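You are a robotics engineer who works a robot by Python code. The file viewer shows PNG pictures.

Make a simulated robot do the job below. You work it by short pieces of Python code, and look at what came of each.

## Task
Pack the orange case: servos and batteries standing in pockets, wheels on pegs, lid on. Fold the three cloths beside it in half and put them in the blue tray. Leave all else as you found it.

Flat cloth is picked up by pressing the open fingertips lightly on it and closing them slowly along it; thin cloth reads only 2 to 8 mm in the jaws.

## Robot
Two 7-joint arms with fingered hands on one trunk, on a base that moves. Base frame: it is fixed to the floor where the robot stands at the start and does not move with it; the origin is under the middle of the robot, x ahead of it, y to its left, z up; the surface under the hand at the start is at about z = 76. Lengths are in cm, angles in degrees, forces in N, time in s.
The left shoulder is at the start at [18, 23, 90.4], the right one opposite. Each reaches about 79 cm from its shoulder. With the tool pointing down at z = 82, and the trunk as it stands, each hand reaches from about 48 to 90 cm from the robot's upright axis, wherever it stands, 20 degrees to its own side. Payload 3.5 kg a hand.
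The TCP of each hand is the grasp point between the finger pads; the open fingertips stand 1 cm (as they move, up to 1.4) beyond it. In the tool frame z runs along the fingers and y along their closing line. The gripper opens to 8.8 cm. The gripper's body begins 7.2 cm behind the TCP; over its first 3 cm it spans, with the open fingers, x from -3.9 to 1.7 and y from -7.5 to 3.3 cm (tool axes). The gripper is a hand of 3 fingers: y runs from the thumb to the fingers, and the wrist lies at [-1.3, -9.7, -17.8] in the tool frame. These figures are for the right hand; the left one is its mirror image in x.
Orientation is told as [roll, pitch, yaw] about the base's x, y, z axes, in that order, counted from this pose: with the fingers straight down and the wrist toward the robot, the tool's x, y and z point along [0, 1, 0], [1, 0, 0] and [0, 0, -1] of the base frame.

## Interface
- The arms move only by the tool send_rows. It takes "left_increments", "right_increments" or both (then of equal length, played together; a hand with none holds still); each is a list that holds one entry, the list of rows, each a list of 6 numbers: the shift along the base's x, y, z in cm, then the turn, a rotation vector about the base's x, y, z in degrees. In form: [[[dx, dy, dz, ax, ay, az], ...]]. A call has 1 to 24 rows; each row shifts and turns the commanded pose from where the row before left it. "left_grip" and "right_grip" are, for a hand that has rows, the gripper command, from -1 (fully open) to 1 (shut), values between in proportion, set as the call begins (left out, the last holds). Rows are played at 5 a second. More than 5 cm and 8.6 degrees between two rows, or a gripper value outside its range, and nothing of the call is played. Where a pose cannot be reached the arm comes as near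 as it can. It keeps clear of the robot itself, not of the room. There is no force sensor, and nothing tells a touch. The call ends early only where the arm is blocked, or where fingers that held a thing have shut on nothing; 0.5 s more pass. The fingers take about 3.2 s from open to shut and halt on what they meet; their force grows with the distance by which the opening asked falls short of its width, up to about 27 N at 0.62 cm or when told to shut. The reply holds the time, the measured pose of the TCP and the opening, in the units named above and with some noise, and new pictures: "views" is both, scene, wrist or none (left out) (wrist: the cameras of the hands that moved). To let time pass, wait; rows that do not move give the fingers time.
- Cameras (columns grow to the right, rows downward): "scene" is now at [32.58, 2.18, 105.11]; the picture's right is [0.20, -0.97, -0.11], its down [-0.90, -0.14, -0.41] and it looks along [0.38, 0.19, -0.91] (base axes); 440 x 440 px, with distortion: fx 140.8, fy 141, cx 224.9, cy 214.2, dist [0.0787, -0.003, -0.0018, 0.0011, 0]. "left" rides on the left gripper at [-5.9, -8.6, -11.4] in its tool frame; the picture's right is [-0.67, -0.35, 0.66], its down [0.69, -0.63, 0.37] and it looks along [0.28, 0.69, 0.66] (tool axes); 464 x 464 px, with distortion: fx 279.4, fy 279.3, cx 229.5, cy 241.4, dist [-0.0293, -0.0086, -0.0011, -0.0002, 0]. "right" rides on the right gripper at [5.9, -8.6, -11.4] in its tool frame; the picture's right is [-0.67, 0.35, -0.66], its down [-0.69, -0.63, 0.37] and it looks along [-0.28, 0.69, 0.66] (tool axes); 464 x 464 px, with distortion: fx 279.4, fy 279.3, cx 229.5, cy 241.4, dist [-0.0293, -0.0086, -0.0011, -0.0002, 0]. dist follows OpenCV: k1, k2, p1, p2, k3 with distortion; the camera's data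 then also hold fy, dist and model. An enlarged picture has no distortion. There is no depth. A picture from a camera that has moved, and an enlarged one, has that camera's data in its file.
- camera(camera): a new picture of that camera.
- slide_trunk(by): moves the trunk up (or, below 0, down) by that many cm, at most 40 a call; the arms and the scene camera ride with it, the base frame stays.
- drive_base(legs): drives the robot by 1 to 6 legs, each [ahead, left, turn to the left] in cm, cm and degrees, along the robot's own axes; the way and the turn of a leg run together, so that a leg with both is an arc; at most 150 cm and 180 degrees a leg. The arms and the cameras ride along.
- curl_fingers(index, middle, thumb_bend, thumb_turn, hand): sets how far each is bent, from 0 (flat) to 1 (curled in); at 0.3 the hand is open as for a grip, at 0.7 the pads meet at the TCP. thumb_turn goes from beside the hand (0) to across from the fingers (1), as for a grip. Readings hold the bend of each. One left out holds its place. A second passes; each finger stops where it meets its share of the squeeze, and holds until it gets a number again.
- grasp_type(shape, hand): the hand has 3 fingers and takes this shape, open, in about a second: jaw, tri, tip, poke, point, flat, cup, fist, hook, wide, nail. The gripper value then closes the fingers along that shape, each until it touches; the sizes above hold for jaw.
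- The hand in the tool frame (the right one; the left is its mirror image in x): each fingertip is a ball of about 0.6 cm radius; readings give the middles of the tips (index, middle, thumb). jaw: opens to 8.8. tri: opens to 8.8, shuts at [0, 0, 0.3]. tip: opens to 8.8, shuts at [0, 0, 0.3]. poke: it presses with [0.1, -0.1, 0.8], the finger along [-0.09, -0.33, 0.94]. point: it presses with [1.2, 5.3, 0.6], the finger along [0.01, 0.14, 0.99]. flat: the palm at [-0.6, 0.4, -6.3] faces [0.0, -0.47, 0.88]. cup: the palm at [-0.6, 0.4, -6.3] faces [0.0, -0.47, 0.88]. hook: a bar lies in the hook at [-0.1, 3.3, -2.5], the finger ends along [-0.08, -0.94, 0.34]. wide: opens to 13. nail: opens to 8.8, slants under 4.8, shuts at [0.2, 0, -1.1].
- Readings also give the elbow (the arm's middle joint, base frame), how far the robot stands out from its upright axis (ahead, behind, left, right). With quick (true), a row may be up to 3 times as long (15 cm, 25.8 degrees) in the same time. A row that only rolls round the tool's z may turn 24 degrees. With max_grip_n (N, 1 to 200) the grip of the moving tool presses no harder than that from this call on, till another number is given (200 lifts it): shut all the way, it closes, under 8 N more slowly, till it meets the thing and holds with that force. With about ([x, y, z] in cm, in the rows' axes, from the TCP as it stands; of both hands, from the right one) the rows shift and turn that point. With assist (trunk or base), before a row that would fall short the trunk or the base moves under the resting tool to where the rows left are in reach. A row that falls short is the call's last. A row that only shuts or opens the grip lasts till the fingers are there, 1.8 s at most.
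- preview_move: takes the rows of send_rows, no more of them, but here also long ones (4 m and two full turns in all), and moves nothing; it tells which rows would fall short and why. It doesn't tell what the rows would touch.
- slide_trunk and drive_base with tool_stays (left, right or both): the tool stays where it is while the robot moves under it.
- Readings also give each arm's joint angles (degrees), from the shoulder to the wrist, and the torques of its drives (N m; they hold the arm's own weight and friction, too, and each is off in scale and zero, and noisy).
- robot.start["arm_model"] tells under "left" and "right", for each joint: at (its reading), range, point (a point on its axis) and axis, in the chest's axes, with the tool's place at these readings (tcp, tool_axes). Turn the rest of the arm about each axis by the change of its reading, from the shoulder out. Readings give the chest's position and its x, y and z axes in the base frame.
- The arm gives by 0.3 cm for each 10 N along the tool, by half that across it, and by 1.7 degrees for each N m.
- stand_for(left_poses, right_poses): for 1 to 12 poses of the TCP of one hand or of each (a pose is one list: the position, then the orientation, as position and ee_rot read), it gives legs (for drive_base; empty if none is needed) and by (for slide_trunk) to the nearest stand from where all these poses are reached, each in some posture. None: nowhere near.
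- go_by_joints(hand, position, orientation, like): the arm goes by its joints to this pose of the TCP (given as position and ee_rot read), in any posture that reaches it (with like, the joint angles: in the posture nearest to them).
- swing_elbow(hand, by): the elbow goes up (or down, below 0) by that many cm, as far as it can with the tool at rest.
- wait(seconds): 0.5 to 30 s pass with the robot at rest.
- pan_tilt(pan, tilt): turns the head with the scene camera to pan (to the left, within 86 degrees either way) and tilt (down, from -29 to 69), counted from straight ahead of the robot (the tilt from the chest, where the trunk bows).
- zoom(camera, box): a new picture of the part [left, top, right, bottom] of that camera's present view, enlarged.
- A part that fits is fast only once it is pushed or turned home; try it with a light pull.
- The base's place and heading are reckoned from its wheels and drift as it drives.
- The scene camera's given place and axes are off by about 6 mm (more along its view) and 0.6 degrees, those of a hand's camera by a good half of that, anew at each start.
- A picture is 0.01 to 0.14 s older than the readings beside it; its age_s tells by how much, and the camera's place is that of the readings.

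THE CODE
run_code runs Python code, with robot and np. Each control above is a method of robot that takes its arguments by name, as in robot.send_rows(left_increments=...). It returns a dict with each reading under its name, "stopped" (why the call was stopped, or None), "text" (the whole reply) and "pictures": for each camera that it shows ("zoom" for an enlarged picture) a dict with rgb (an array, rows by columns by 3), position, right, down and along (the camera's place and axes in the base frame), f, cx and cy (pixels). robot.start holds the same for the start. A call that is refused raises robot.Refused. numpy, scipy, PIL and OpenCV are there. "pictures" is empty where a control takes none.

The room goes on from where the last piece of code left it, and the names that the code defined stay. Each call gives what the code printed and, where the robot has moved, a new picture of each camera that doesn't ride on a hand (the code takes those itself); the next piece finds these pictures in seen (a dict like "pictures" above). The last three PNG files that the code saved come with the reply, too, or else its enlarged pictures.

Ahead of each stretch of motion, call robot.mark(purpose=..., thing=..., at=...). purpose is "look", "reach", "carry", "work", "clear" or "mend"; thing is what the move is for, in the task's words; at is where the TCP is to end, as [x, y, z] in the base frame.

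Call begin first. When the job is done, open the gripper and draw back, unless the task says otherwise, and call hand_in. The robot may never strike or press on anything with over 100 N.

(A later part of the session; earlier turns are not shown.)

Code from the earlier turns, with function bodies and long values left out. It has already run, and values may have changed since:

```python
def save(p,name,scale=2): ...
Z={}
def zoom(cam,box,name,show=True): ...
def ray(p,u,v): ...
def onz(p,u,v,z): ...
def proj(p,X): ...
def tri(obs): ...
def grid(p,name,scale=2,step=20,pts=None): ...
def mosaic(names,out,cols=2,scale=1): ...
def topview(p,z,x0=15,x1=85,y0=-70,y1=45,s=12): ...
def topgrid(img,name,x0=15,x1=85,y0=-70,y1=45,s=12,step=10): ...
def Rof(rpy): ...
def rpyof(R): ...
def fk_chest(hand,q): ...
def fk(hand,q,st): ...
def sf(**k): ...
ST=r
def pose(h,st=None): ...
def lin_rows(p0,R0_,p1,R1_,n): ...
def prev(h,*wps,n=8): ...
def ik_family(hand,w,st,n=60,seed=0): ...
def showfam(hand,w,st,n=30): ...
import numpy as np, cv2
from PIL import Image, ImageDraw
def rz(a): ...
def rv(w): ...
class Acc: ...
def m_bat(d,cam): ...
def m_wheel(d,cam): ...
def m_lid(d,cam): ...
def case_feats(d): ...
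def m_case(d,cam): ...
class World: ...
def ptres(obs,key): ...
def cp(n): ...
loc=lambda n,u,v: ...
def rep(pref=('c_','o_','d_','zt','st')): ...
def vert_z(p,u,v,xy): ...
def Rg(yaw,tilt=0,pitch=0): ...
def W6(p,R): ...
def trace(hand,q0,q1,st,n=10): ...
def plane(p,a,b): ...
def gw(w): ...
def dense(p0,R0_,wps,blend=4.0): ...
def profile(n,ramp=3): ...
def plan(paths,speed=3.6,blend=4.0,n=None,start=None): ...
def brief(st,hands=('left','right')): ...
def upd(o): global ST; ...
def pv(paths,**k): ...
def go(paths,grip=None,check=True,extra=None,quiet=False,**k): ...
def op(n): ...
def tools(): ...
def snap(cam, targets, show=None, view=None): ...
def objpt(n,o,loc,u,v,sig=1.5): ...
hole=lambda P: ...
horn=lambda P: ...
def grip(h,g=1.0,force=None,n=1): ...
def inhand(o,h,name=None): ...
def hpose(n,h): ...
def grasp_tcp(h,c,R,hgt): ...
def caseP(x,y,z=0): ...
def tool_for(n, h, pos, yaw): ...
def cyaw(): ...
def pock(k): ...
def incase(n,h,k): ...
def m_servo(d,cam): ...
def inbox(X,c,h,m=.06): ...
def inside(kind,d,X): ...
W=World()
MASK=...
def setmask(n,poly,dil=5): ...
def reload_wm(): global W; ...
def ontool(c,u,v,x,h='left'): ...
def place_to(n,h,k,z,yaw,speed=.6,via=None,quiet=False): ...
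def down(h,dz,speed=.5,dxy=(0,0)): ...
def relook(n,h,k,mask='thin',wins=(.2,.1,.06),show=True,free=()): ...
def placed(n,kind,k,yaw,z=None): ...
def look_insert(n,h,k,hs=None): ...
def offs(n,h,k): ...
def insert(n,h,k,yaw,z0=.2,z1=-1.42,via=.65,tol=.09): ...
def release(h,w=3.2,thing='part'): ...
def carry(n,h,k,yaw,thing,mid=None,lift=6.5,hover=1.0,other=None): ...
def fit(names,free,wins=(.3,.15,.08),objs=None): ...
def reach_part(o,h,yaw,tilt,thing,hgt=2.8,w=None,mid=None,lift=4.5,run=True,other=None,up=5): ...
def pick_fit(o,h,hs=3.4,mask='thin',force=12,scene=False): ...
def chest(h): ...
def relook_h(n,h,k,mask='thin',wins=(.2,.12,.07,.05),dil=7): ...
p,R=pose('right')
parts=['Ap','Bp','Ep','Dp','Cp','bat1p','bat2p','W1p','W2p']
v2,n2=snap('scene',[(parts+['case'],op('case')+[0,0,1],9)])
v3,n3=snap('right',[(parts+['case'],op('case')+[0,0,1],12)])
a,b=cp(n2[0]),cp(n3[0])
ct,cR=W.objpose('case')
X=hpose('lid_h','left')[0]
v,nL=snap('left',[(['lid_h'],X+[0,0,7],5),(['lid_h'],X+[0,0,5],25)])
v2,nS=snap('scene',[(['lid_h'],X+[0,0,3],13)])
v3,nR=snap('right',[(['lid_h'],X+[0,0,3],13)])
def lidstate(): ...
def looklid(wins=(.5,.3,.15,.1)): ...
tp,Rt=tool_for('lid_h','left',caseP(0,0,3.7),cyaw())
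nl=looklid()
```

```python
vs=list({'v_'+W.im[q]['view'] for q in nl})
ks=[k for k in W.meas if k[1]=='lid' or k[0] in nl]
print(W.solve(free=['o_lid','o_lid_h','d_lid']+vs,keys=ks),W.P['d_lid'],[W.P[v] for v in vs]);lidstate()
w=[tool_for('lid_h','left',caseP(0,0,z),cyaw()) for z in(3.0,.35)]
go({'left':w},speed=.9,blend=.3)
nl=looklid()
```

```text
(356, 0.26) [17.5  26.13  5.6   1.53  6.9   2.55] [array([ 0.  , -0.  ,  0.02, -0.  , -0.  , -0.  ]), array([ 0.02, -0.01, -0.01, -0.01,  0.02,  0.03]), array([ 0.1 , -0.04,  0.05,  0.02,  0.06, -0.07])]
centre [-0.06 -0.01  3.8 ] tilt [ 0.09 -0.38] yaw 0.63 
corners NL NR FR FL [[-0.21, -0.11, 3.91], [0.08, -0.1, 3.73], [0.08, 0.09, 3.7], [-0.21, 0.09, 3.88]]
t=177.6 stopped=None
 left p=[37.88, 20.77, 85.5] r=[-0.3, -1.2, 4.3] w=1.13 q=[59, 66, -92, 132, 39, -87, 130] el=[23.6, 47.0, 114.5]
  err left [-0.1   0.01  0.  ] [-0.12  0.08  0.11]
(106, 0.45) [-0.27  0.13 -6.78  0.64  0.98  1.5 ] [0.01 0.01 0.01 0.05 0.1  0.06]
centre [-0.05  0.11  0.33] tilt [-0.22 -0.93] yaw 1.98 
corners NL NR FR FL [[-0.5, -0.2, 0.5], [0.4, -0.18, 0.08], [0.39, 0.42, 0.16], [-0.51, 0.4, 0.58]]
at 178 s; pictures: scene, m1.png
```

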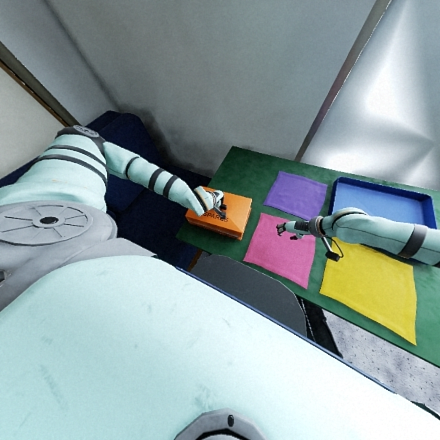

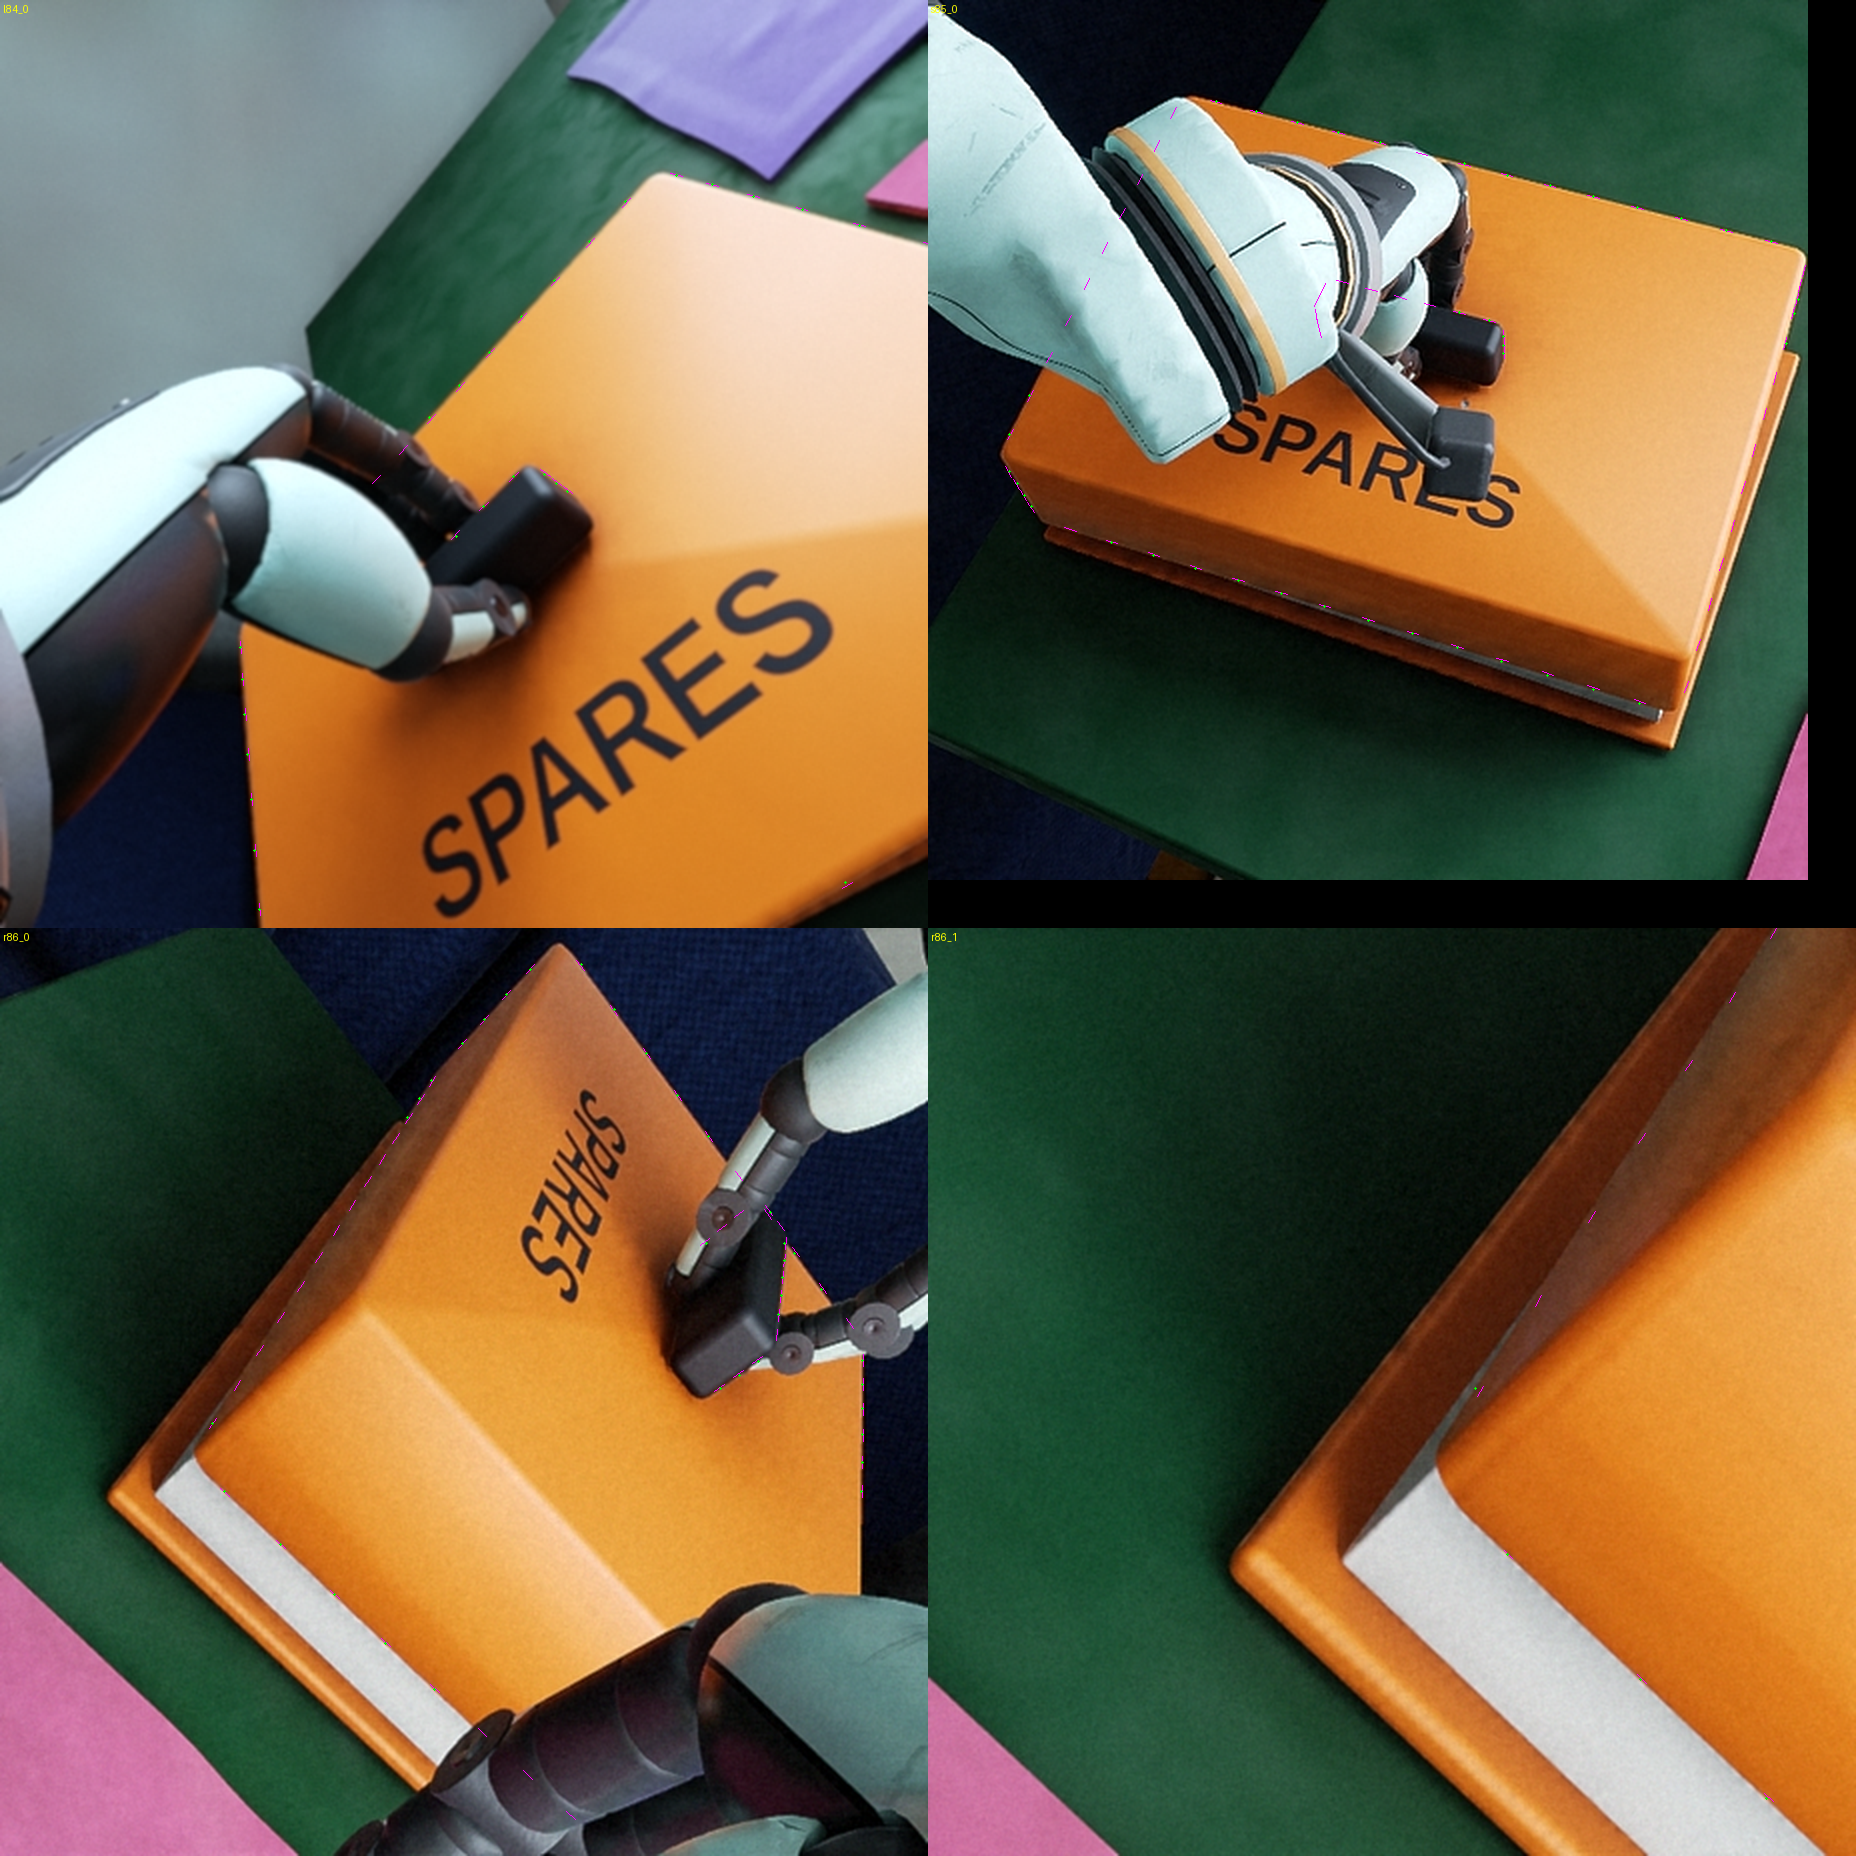

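```python
o=upd(robot.camera(camera='left'));print(o.get('time'),o.get('left_fingertips'))
nl=looklid(wins=(.4,.2,.1))
```

```text
None None
(107, 0.46) [-0.26  0.13 -6.78  0.63  0.99  1.48] [0.01 0.01 0.01 0.05 0.1  0.06]
centre [-0.05  0.11  0.33] tilt [-0.2  -0.93] yaw 1.96 
corners NL NR FR FL [[-0.49, -0.2, 0.5], [0.41, -0.18, 0.08], [0.4, 0.42, 0.16], [-0.5, 0.4, 0.58]]
at 178 s; pictures: m1.png
```

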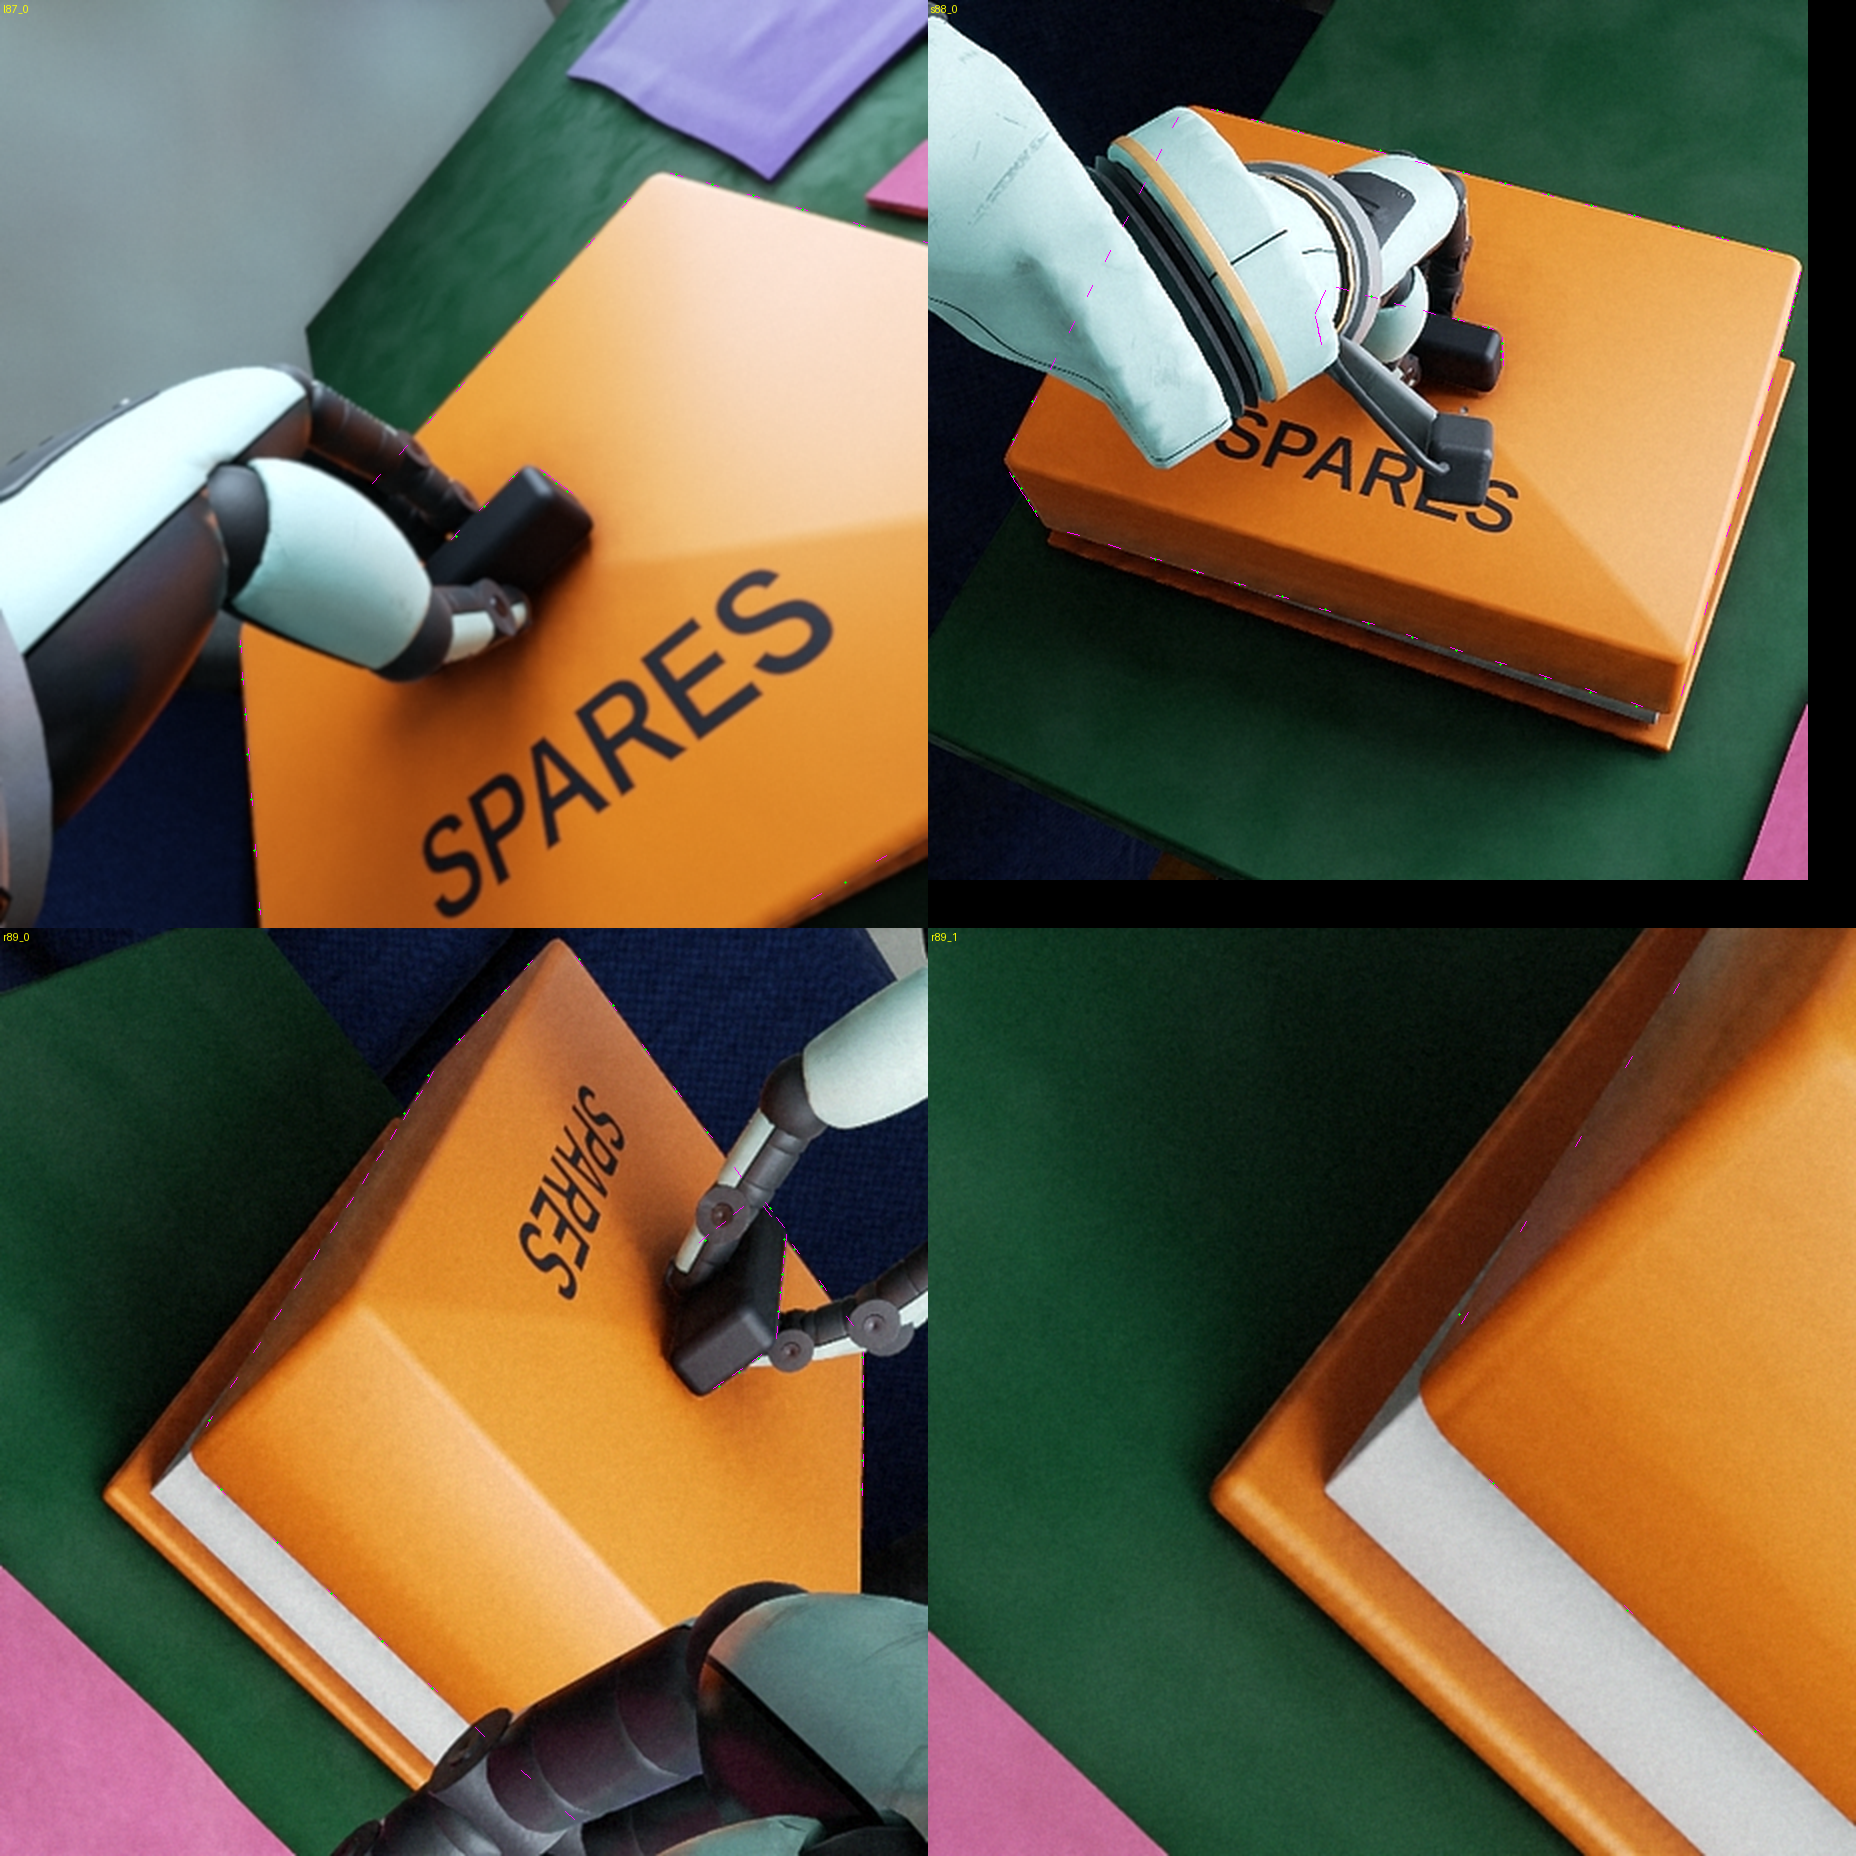

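```python
go({'left':[tool_for('lid_h','left',caseP(0,0,.3),cyaw())]},n=3);print(ST['left_fingertips'])
nl=looklid()
```

```text
t=178.4 stopped=None
 left p=[37.96, 20.76, 85.46] r=[-1.0, -1.4, 2.4] w=1.13 q=[59, 67, -92, 132, 37, -83, 128] el=[23.3, 47.3, 114.8]
  err left [ 0.01 -0.01 -0.01] [ 0.24 -0.4   0.05]
[[-0.43, 1.15, 0.3], [0.9, 1.09, 0.32], [-0.09, -1.19, 0.2]]
(117, 0.46) [-0.26  0.08 -6.76  0.46  0.95  1.43] [0.01 0.01 0.01 0.05 0.1  0.06]
centre [ 0.06 -0.04  0.31] tilt [-0.45 -0.03] yaw -0.01 
corners NL NR FR FL [[0.06, -0.04, 0.24], [0.06, -0.04, 0.23], [0.06, -0.04, 0.37], [0.06, -0.04, 0.38]]
at 178 s; pictures: scene, m1.png
```

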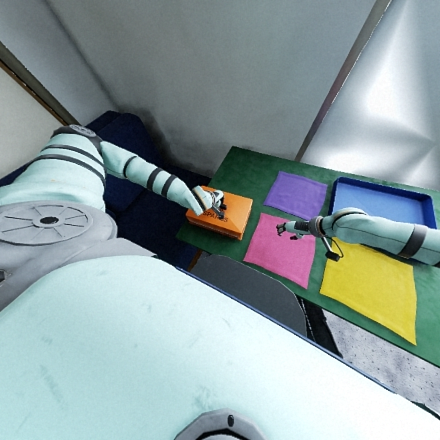

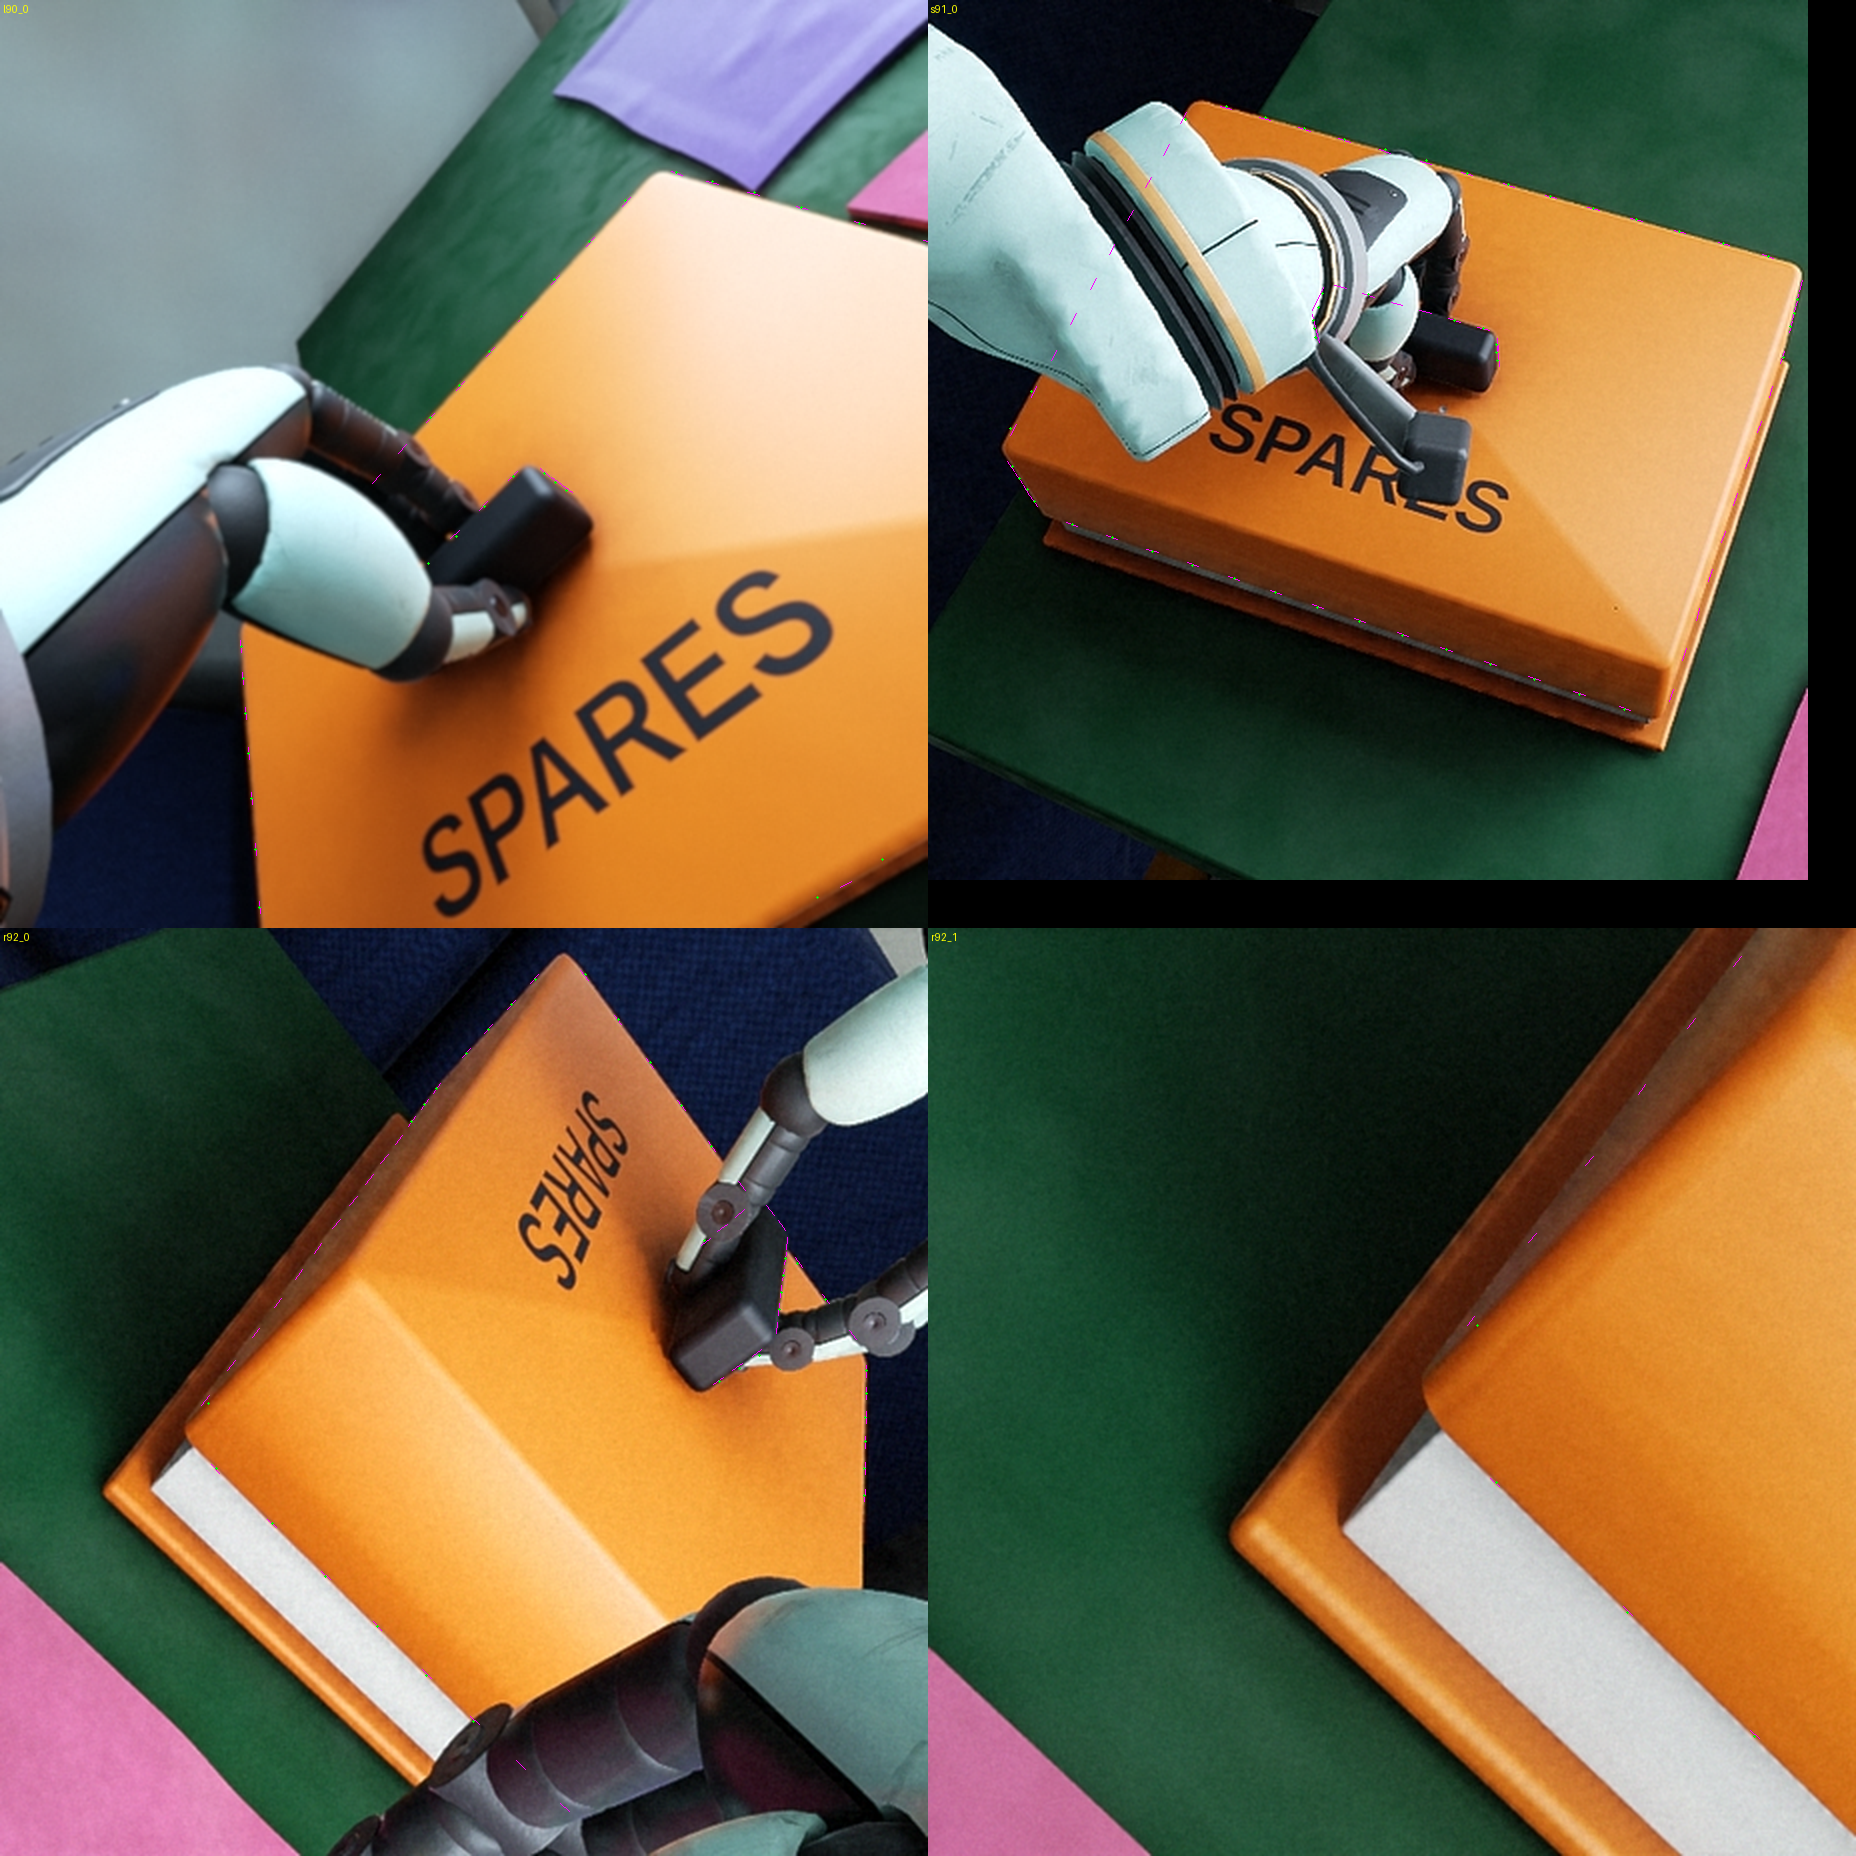

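```python
p,R=pose('left');go({'left':[(p+[-.04,.03,-1.2],R)]},speed=.5)
nl=looklid()
```

```text
t=179.4 stopped=None
 left p=[37.97, 20.79, 84.25] r=[-1.0, -1.3, 2.4] w=1.13 q=[58, 66, -93, 130, 35, -82, 128] el=[23.3, 47.1, 114.0]
  err left [ 0.05 -0.   -0.01] [-0.   0.1 -0. ]
(115, 0.45) [-0.22  0.08 -6.77  0.3   0.66  1.64] [0.01 0.01 0.01 0.05 0.1  0.06]
centre [ 0.1  -0.   -0.91] tilt [-0.63  0.13] yaw 0.2 
corners NL NR FR FL [[0.05, -0.04, -1.04], [0.15, -0.04, -0.98], [0.15, 0.03, -0.79], [0.05, 0.03, -0.85]]
at 179 s; pictures: scene, m1.png
```

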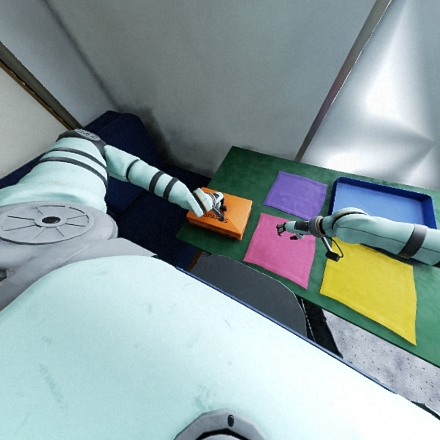

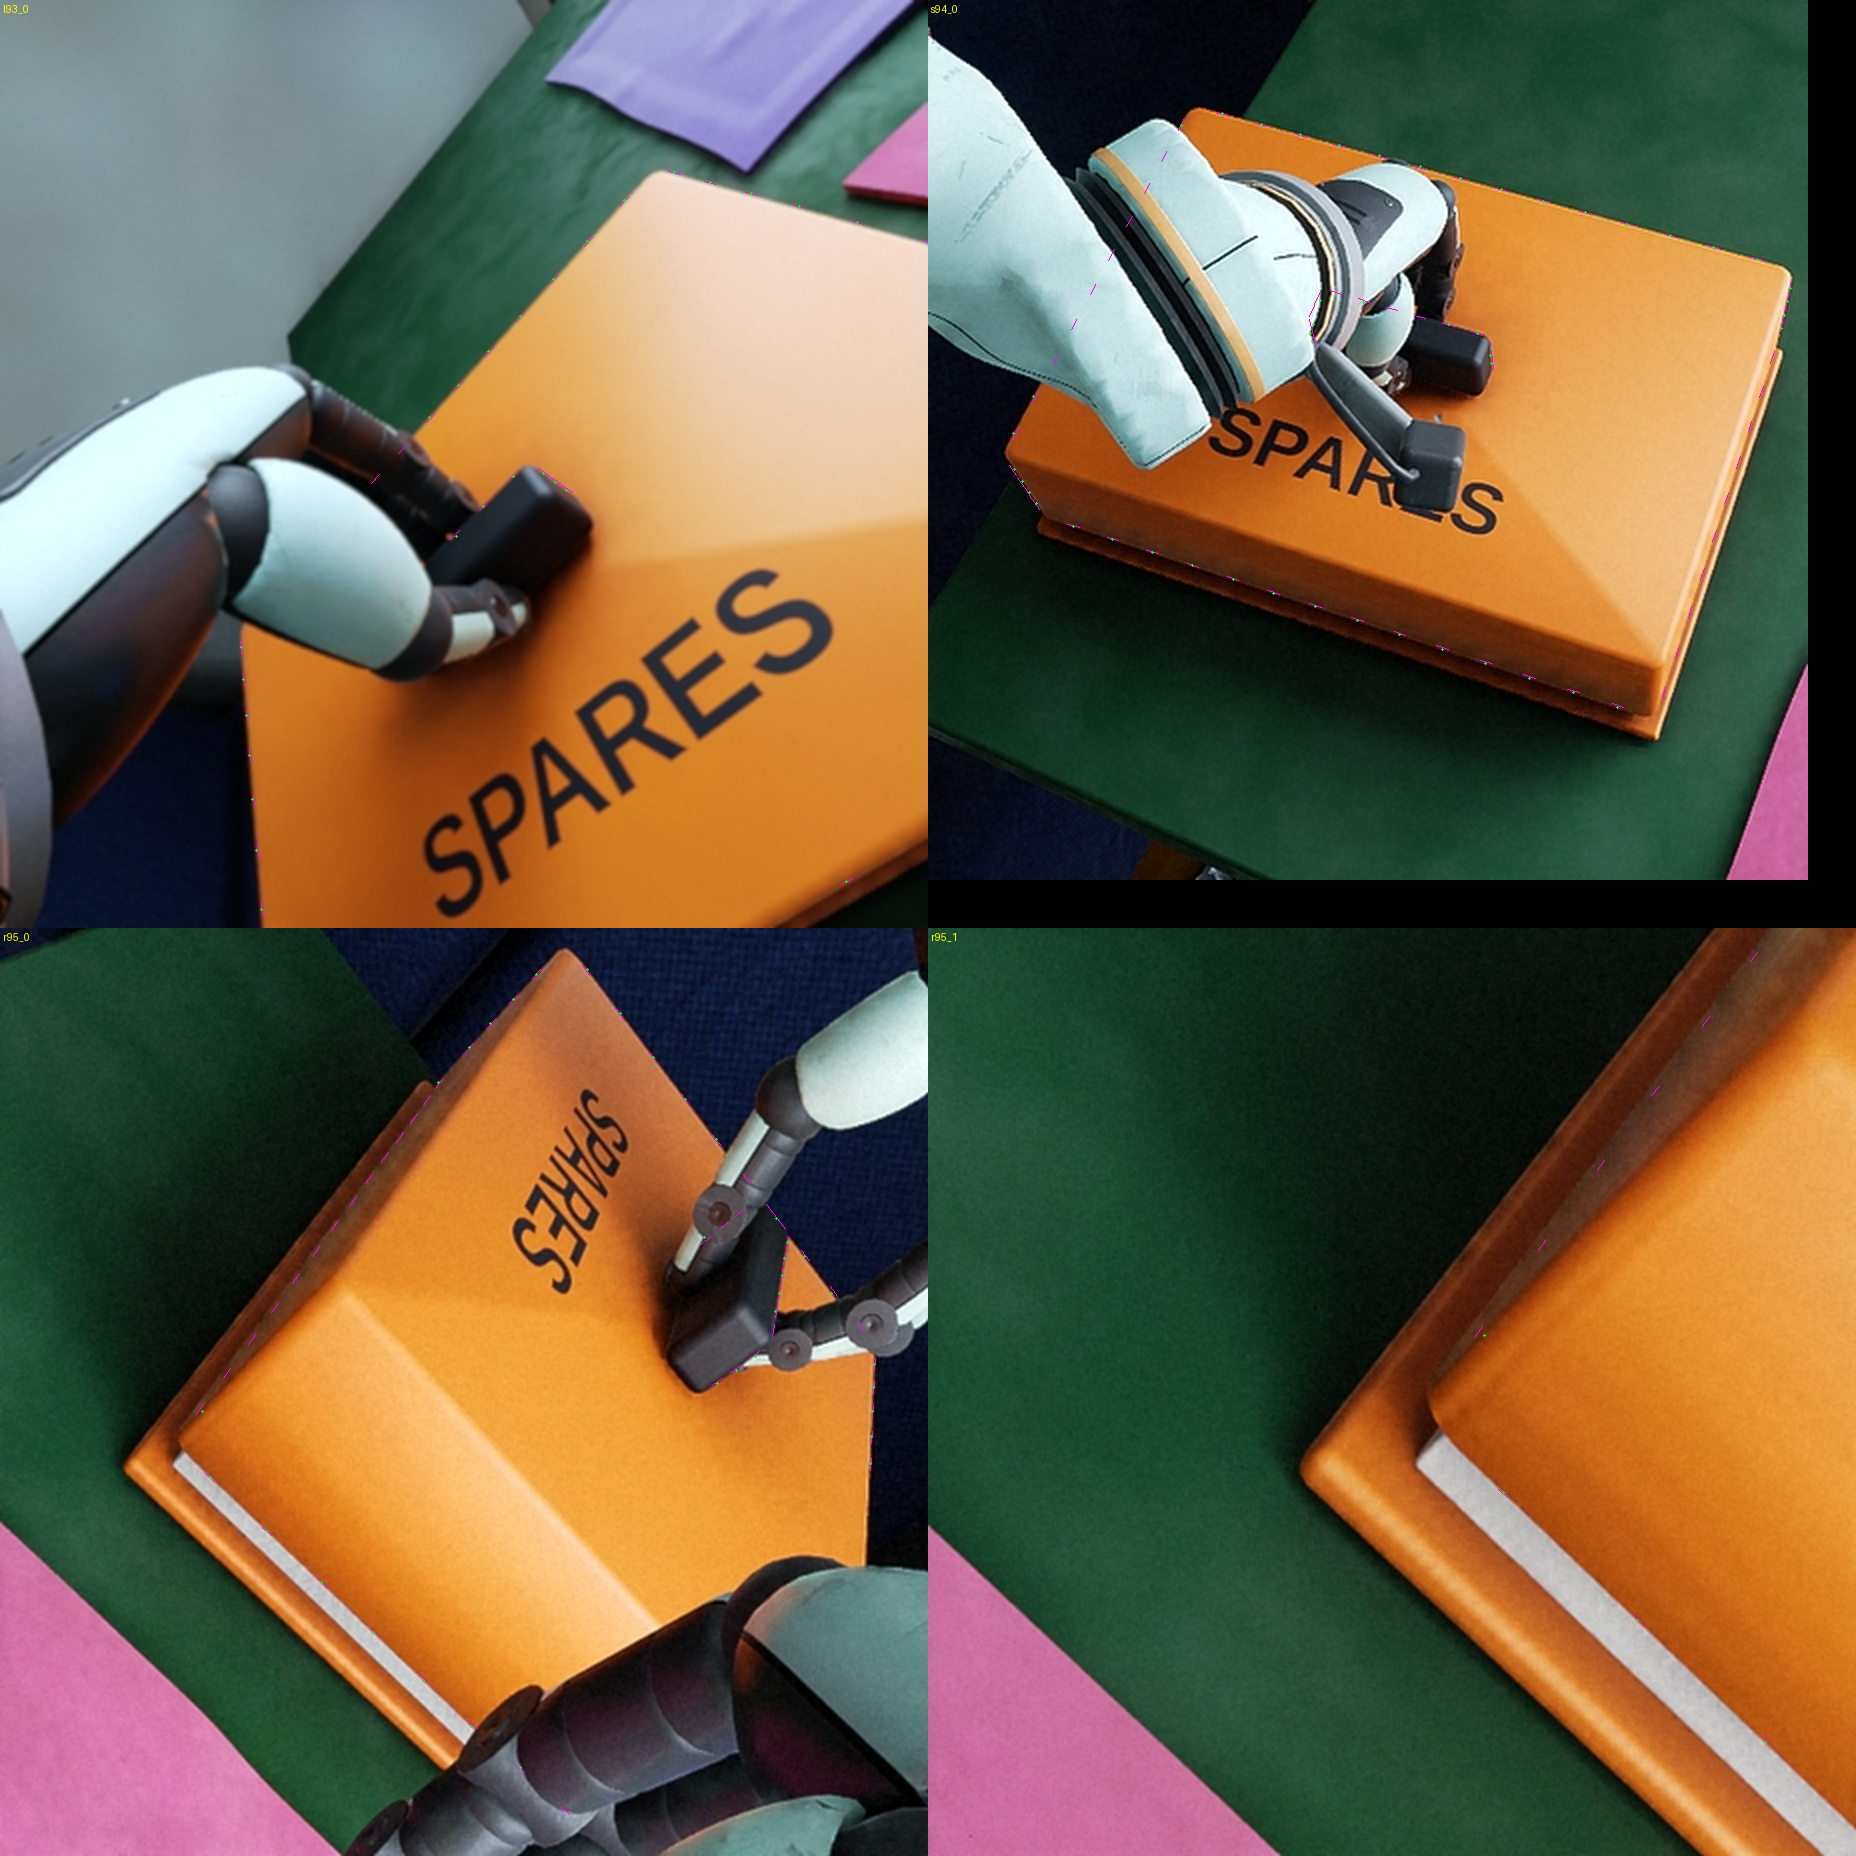

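```python
robot.mark(purpose='work',thing='lid',at=[37.9,20.8,83.2])
tq0=np.array(ST['left_joint torques']);p,R=pose('left');go({'left':[(p+[-.06,0,-1.4],R)]},speed=.45)
print(tq0,np.array(ST['left_joint torques']),ST['left_fingertips'])
def force(h,dtq,st=None):
    st=st or ST;t,R,p,a=fk(h,st[h+'_joint angles'],st);J=np.cross(a,(t-p)/100);return np.linalg.lstsq(J,dtq,rcond=None)[0]
print('force',force('left',np.array(ST['left_joint torques'])-tq0))
nl=looklid()
```

```text
t=180.9 stopped=None
 left p=[37.94, 20.79, 83.28] r=[-1.1, -1.2, 2.4] w=1.13 q=[56, 65, -93, 129, 33, -81, 128] el=[23.2, 47.0, 113.3]
  err left [0.03 0.   0.43] [-0.1  0.1 -0. ]
[ 9.58  5.36  5.22  2.96 -0.45 -0.32  0.08] [ 6.47  4.1   2.21  1.12  0.53  0.44 -0.05] [[-0.39, 1.03, 0.28], [1.06, 1.06, 0.38], [0.03, -1.24, 0.27]]
force [  2.14  -1.48 -13.1 ]
(94, 0.58) [-0.22  0.05 -6.71  1.08  0.81  2.28] [0.01 0.02 0.01 0.06 0.11 0.07]
centre [ 0.06 -0.05 -1.82] tilt [-0.4  -0.56] yaw 0.84 
corners NL NR FR FL [[-0.13, -0.18, -1.76], [0.26, -0.18, -2.01], [0.25, 0.08, -1.88], [-0.13, 0.08, -1.63]]
at 181 s; pictures: scene, m1.png
```

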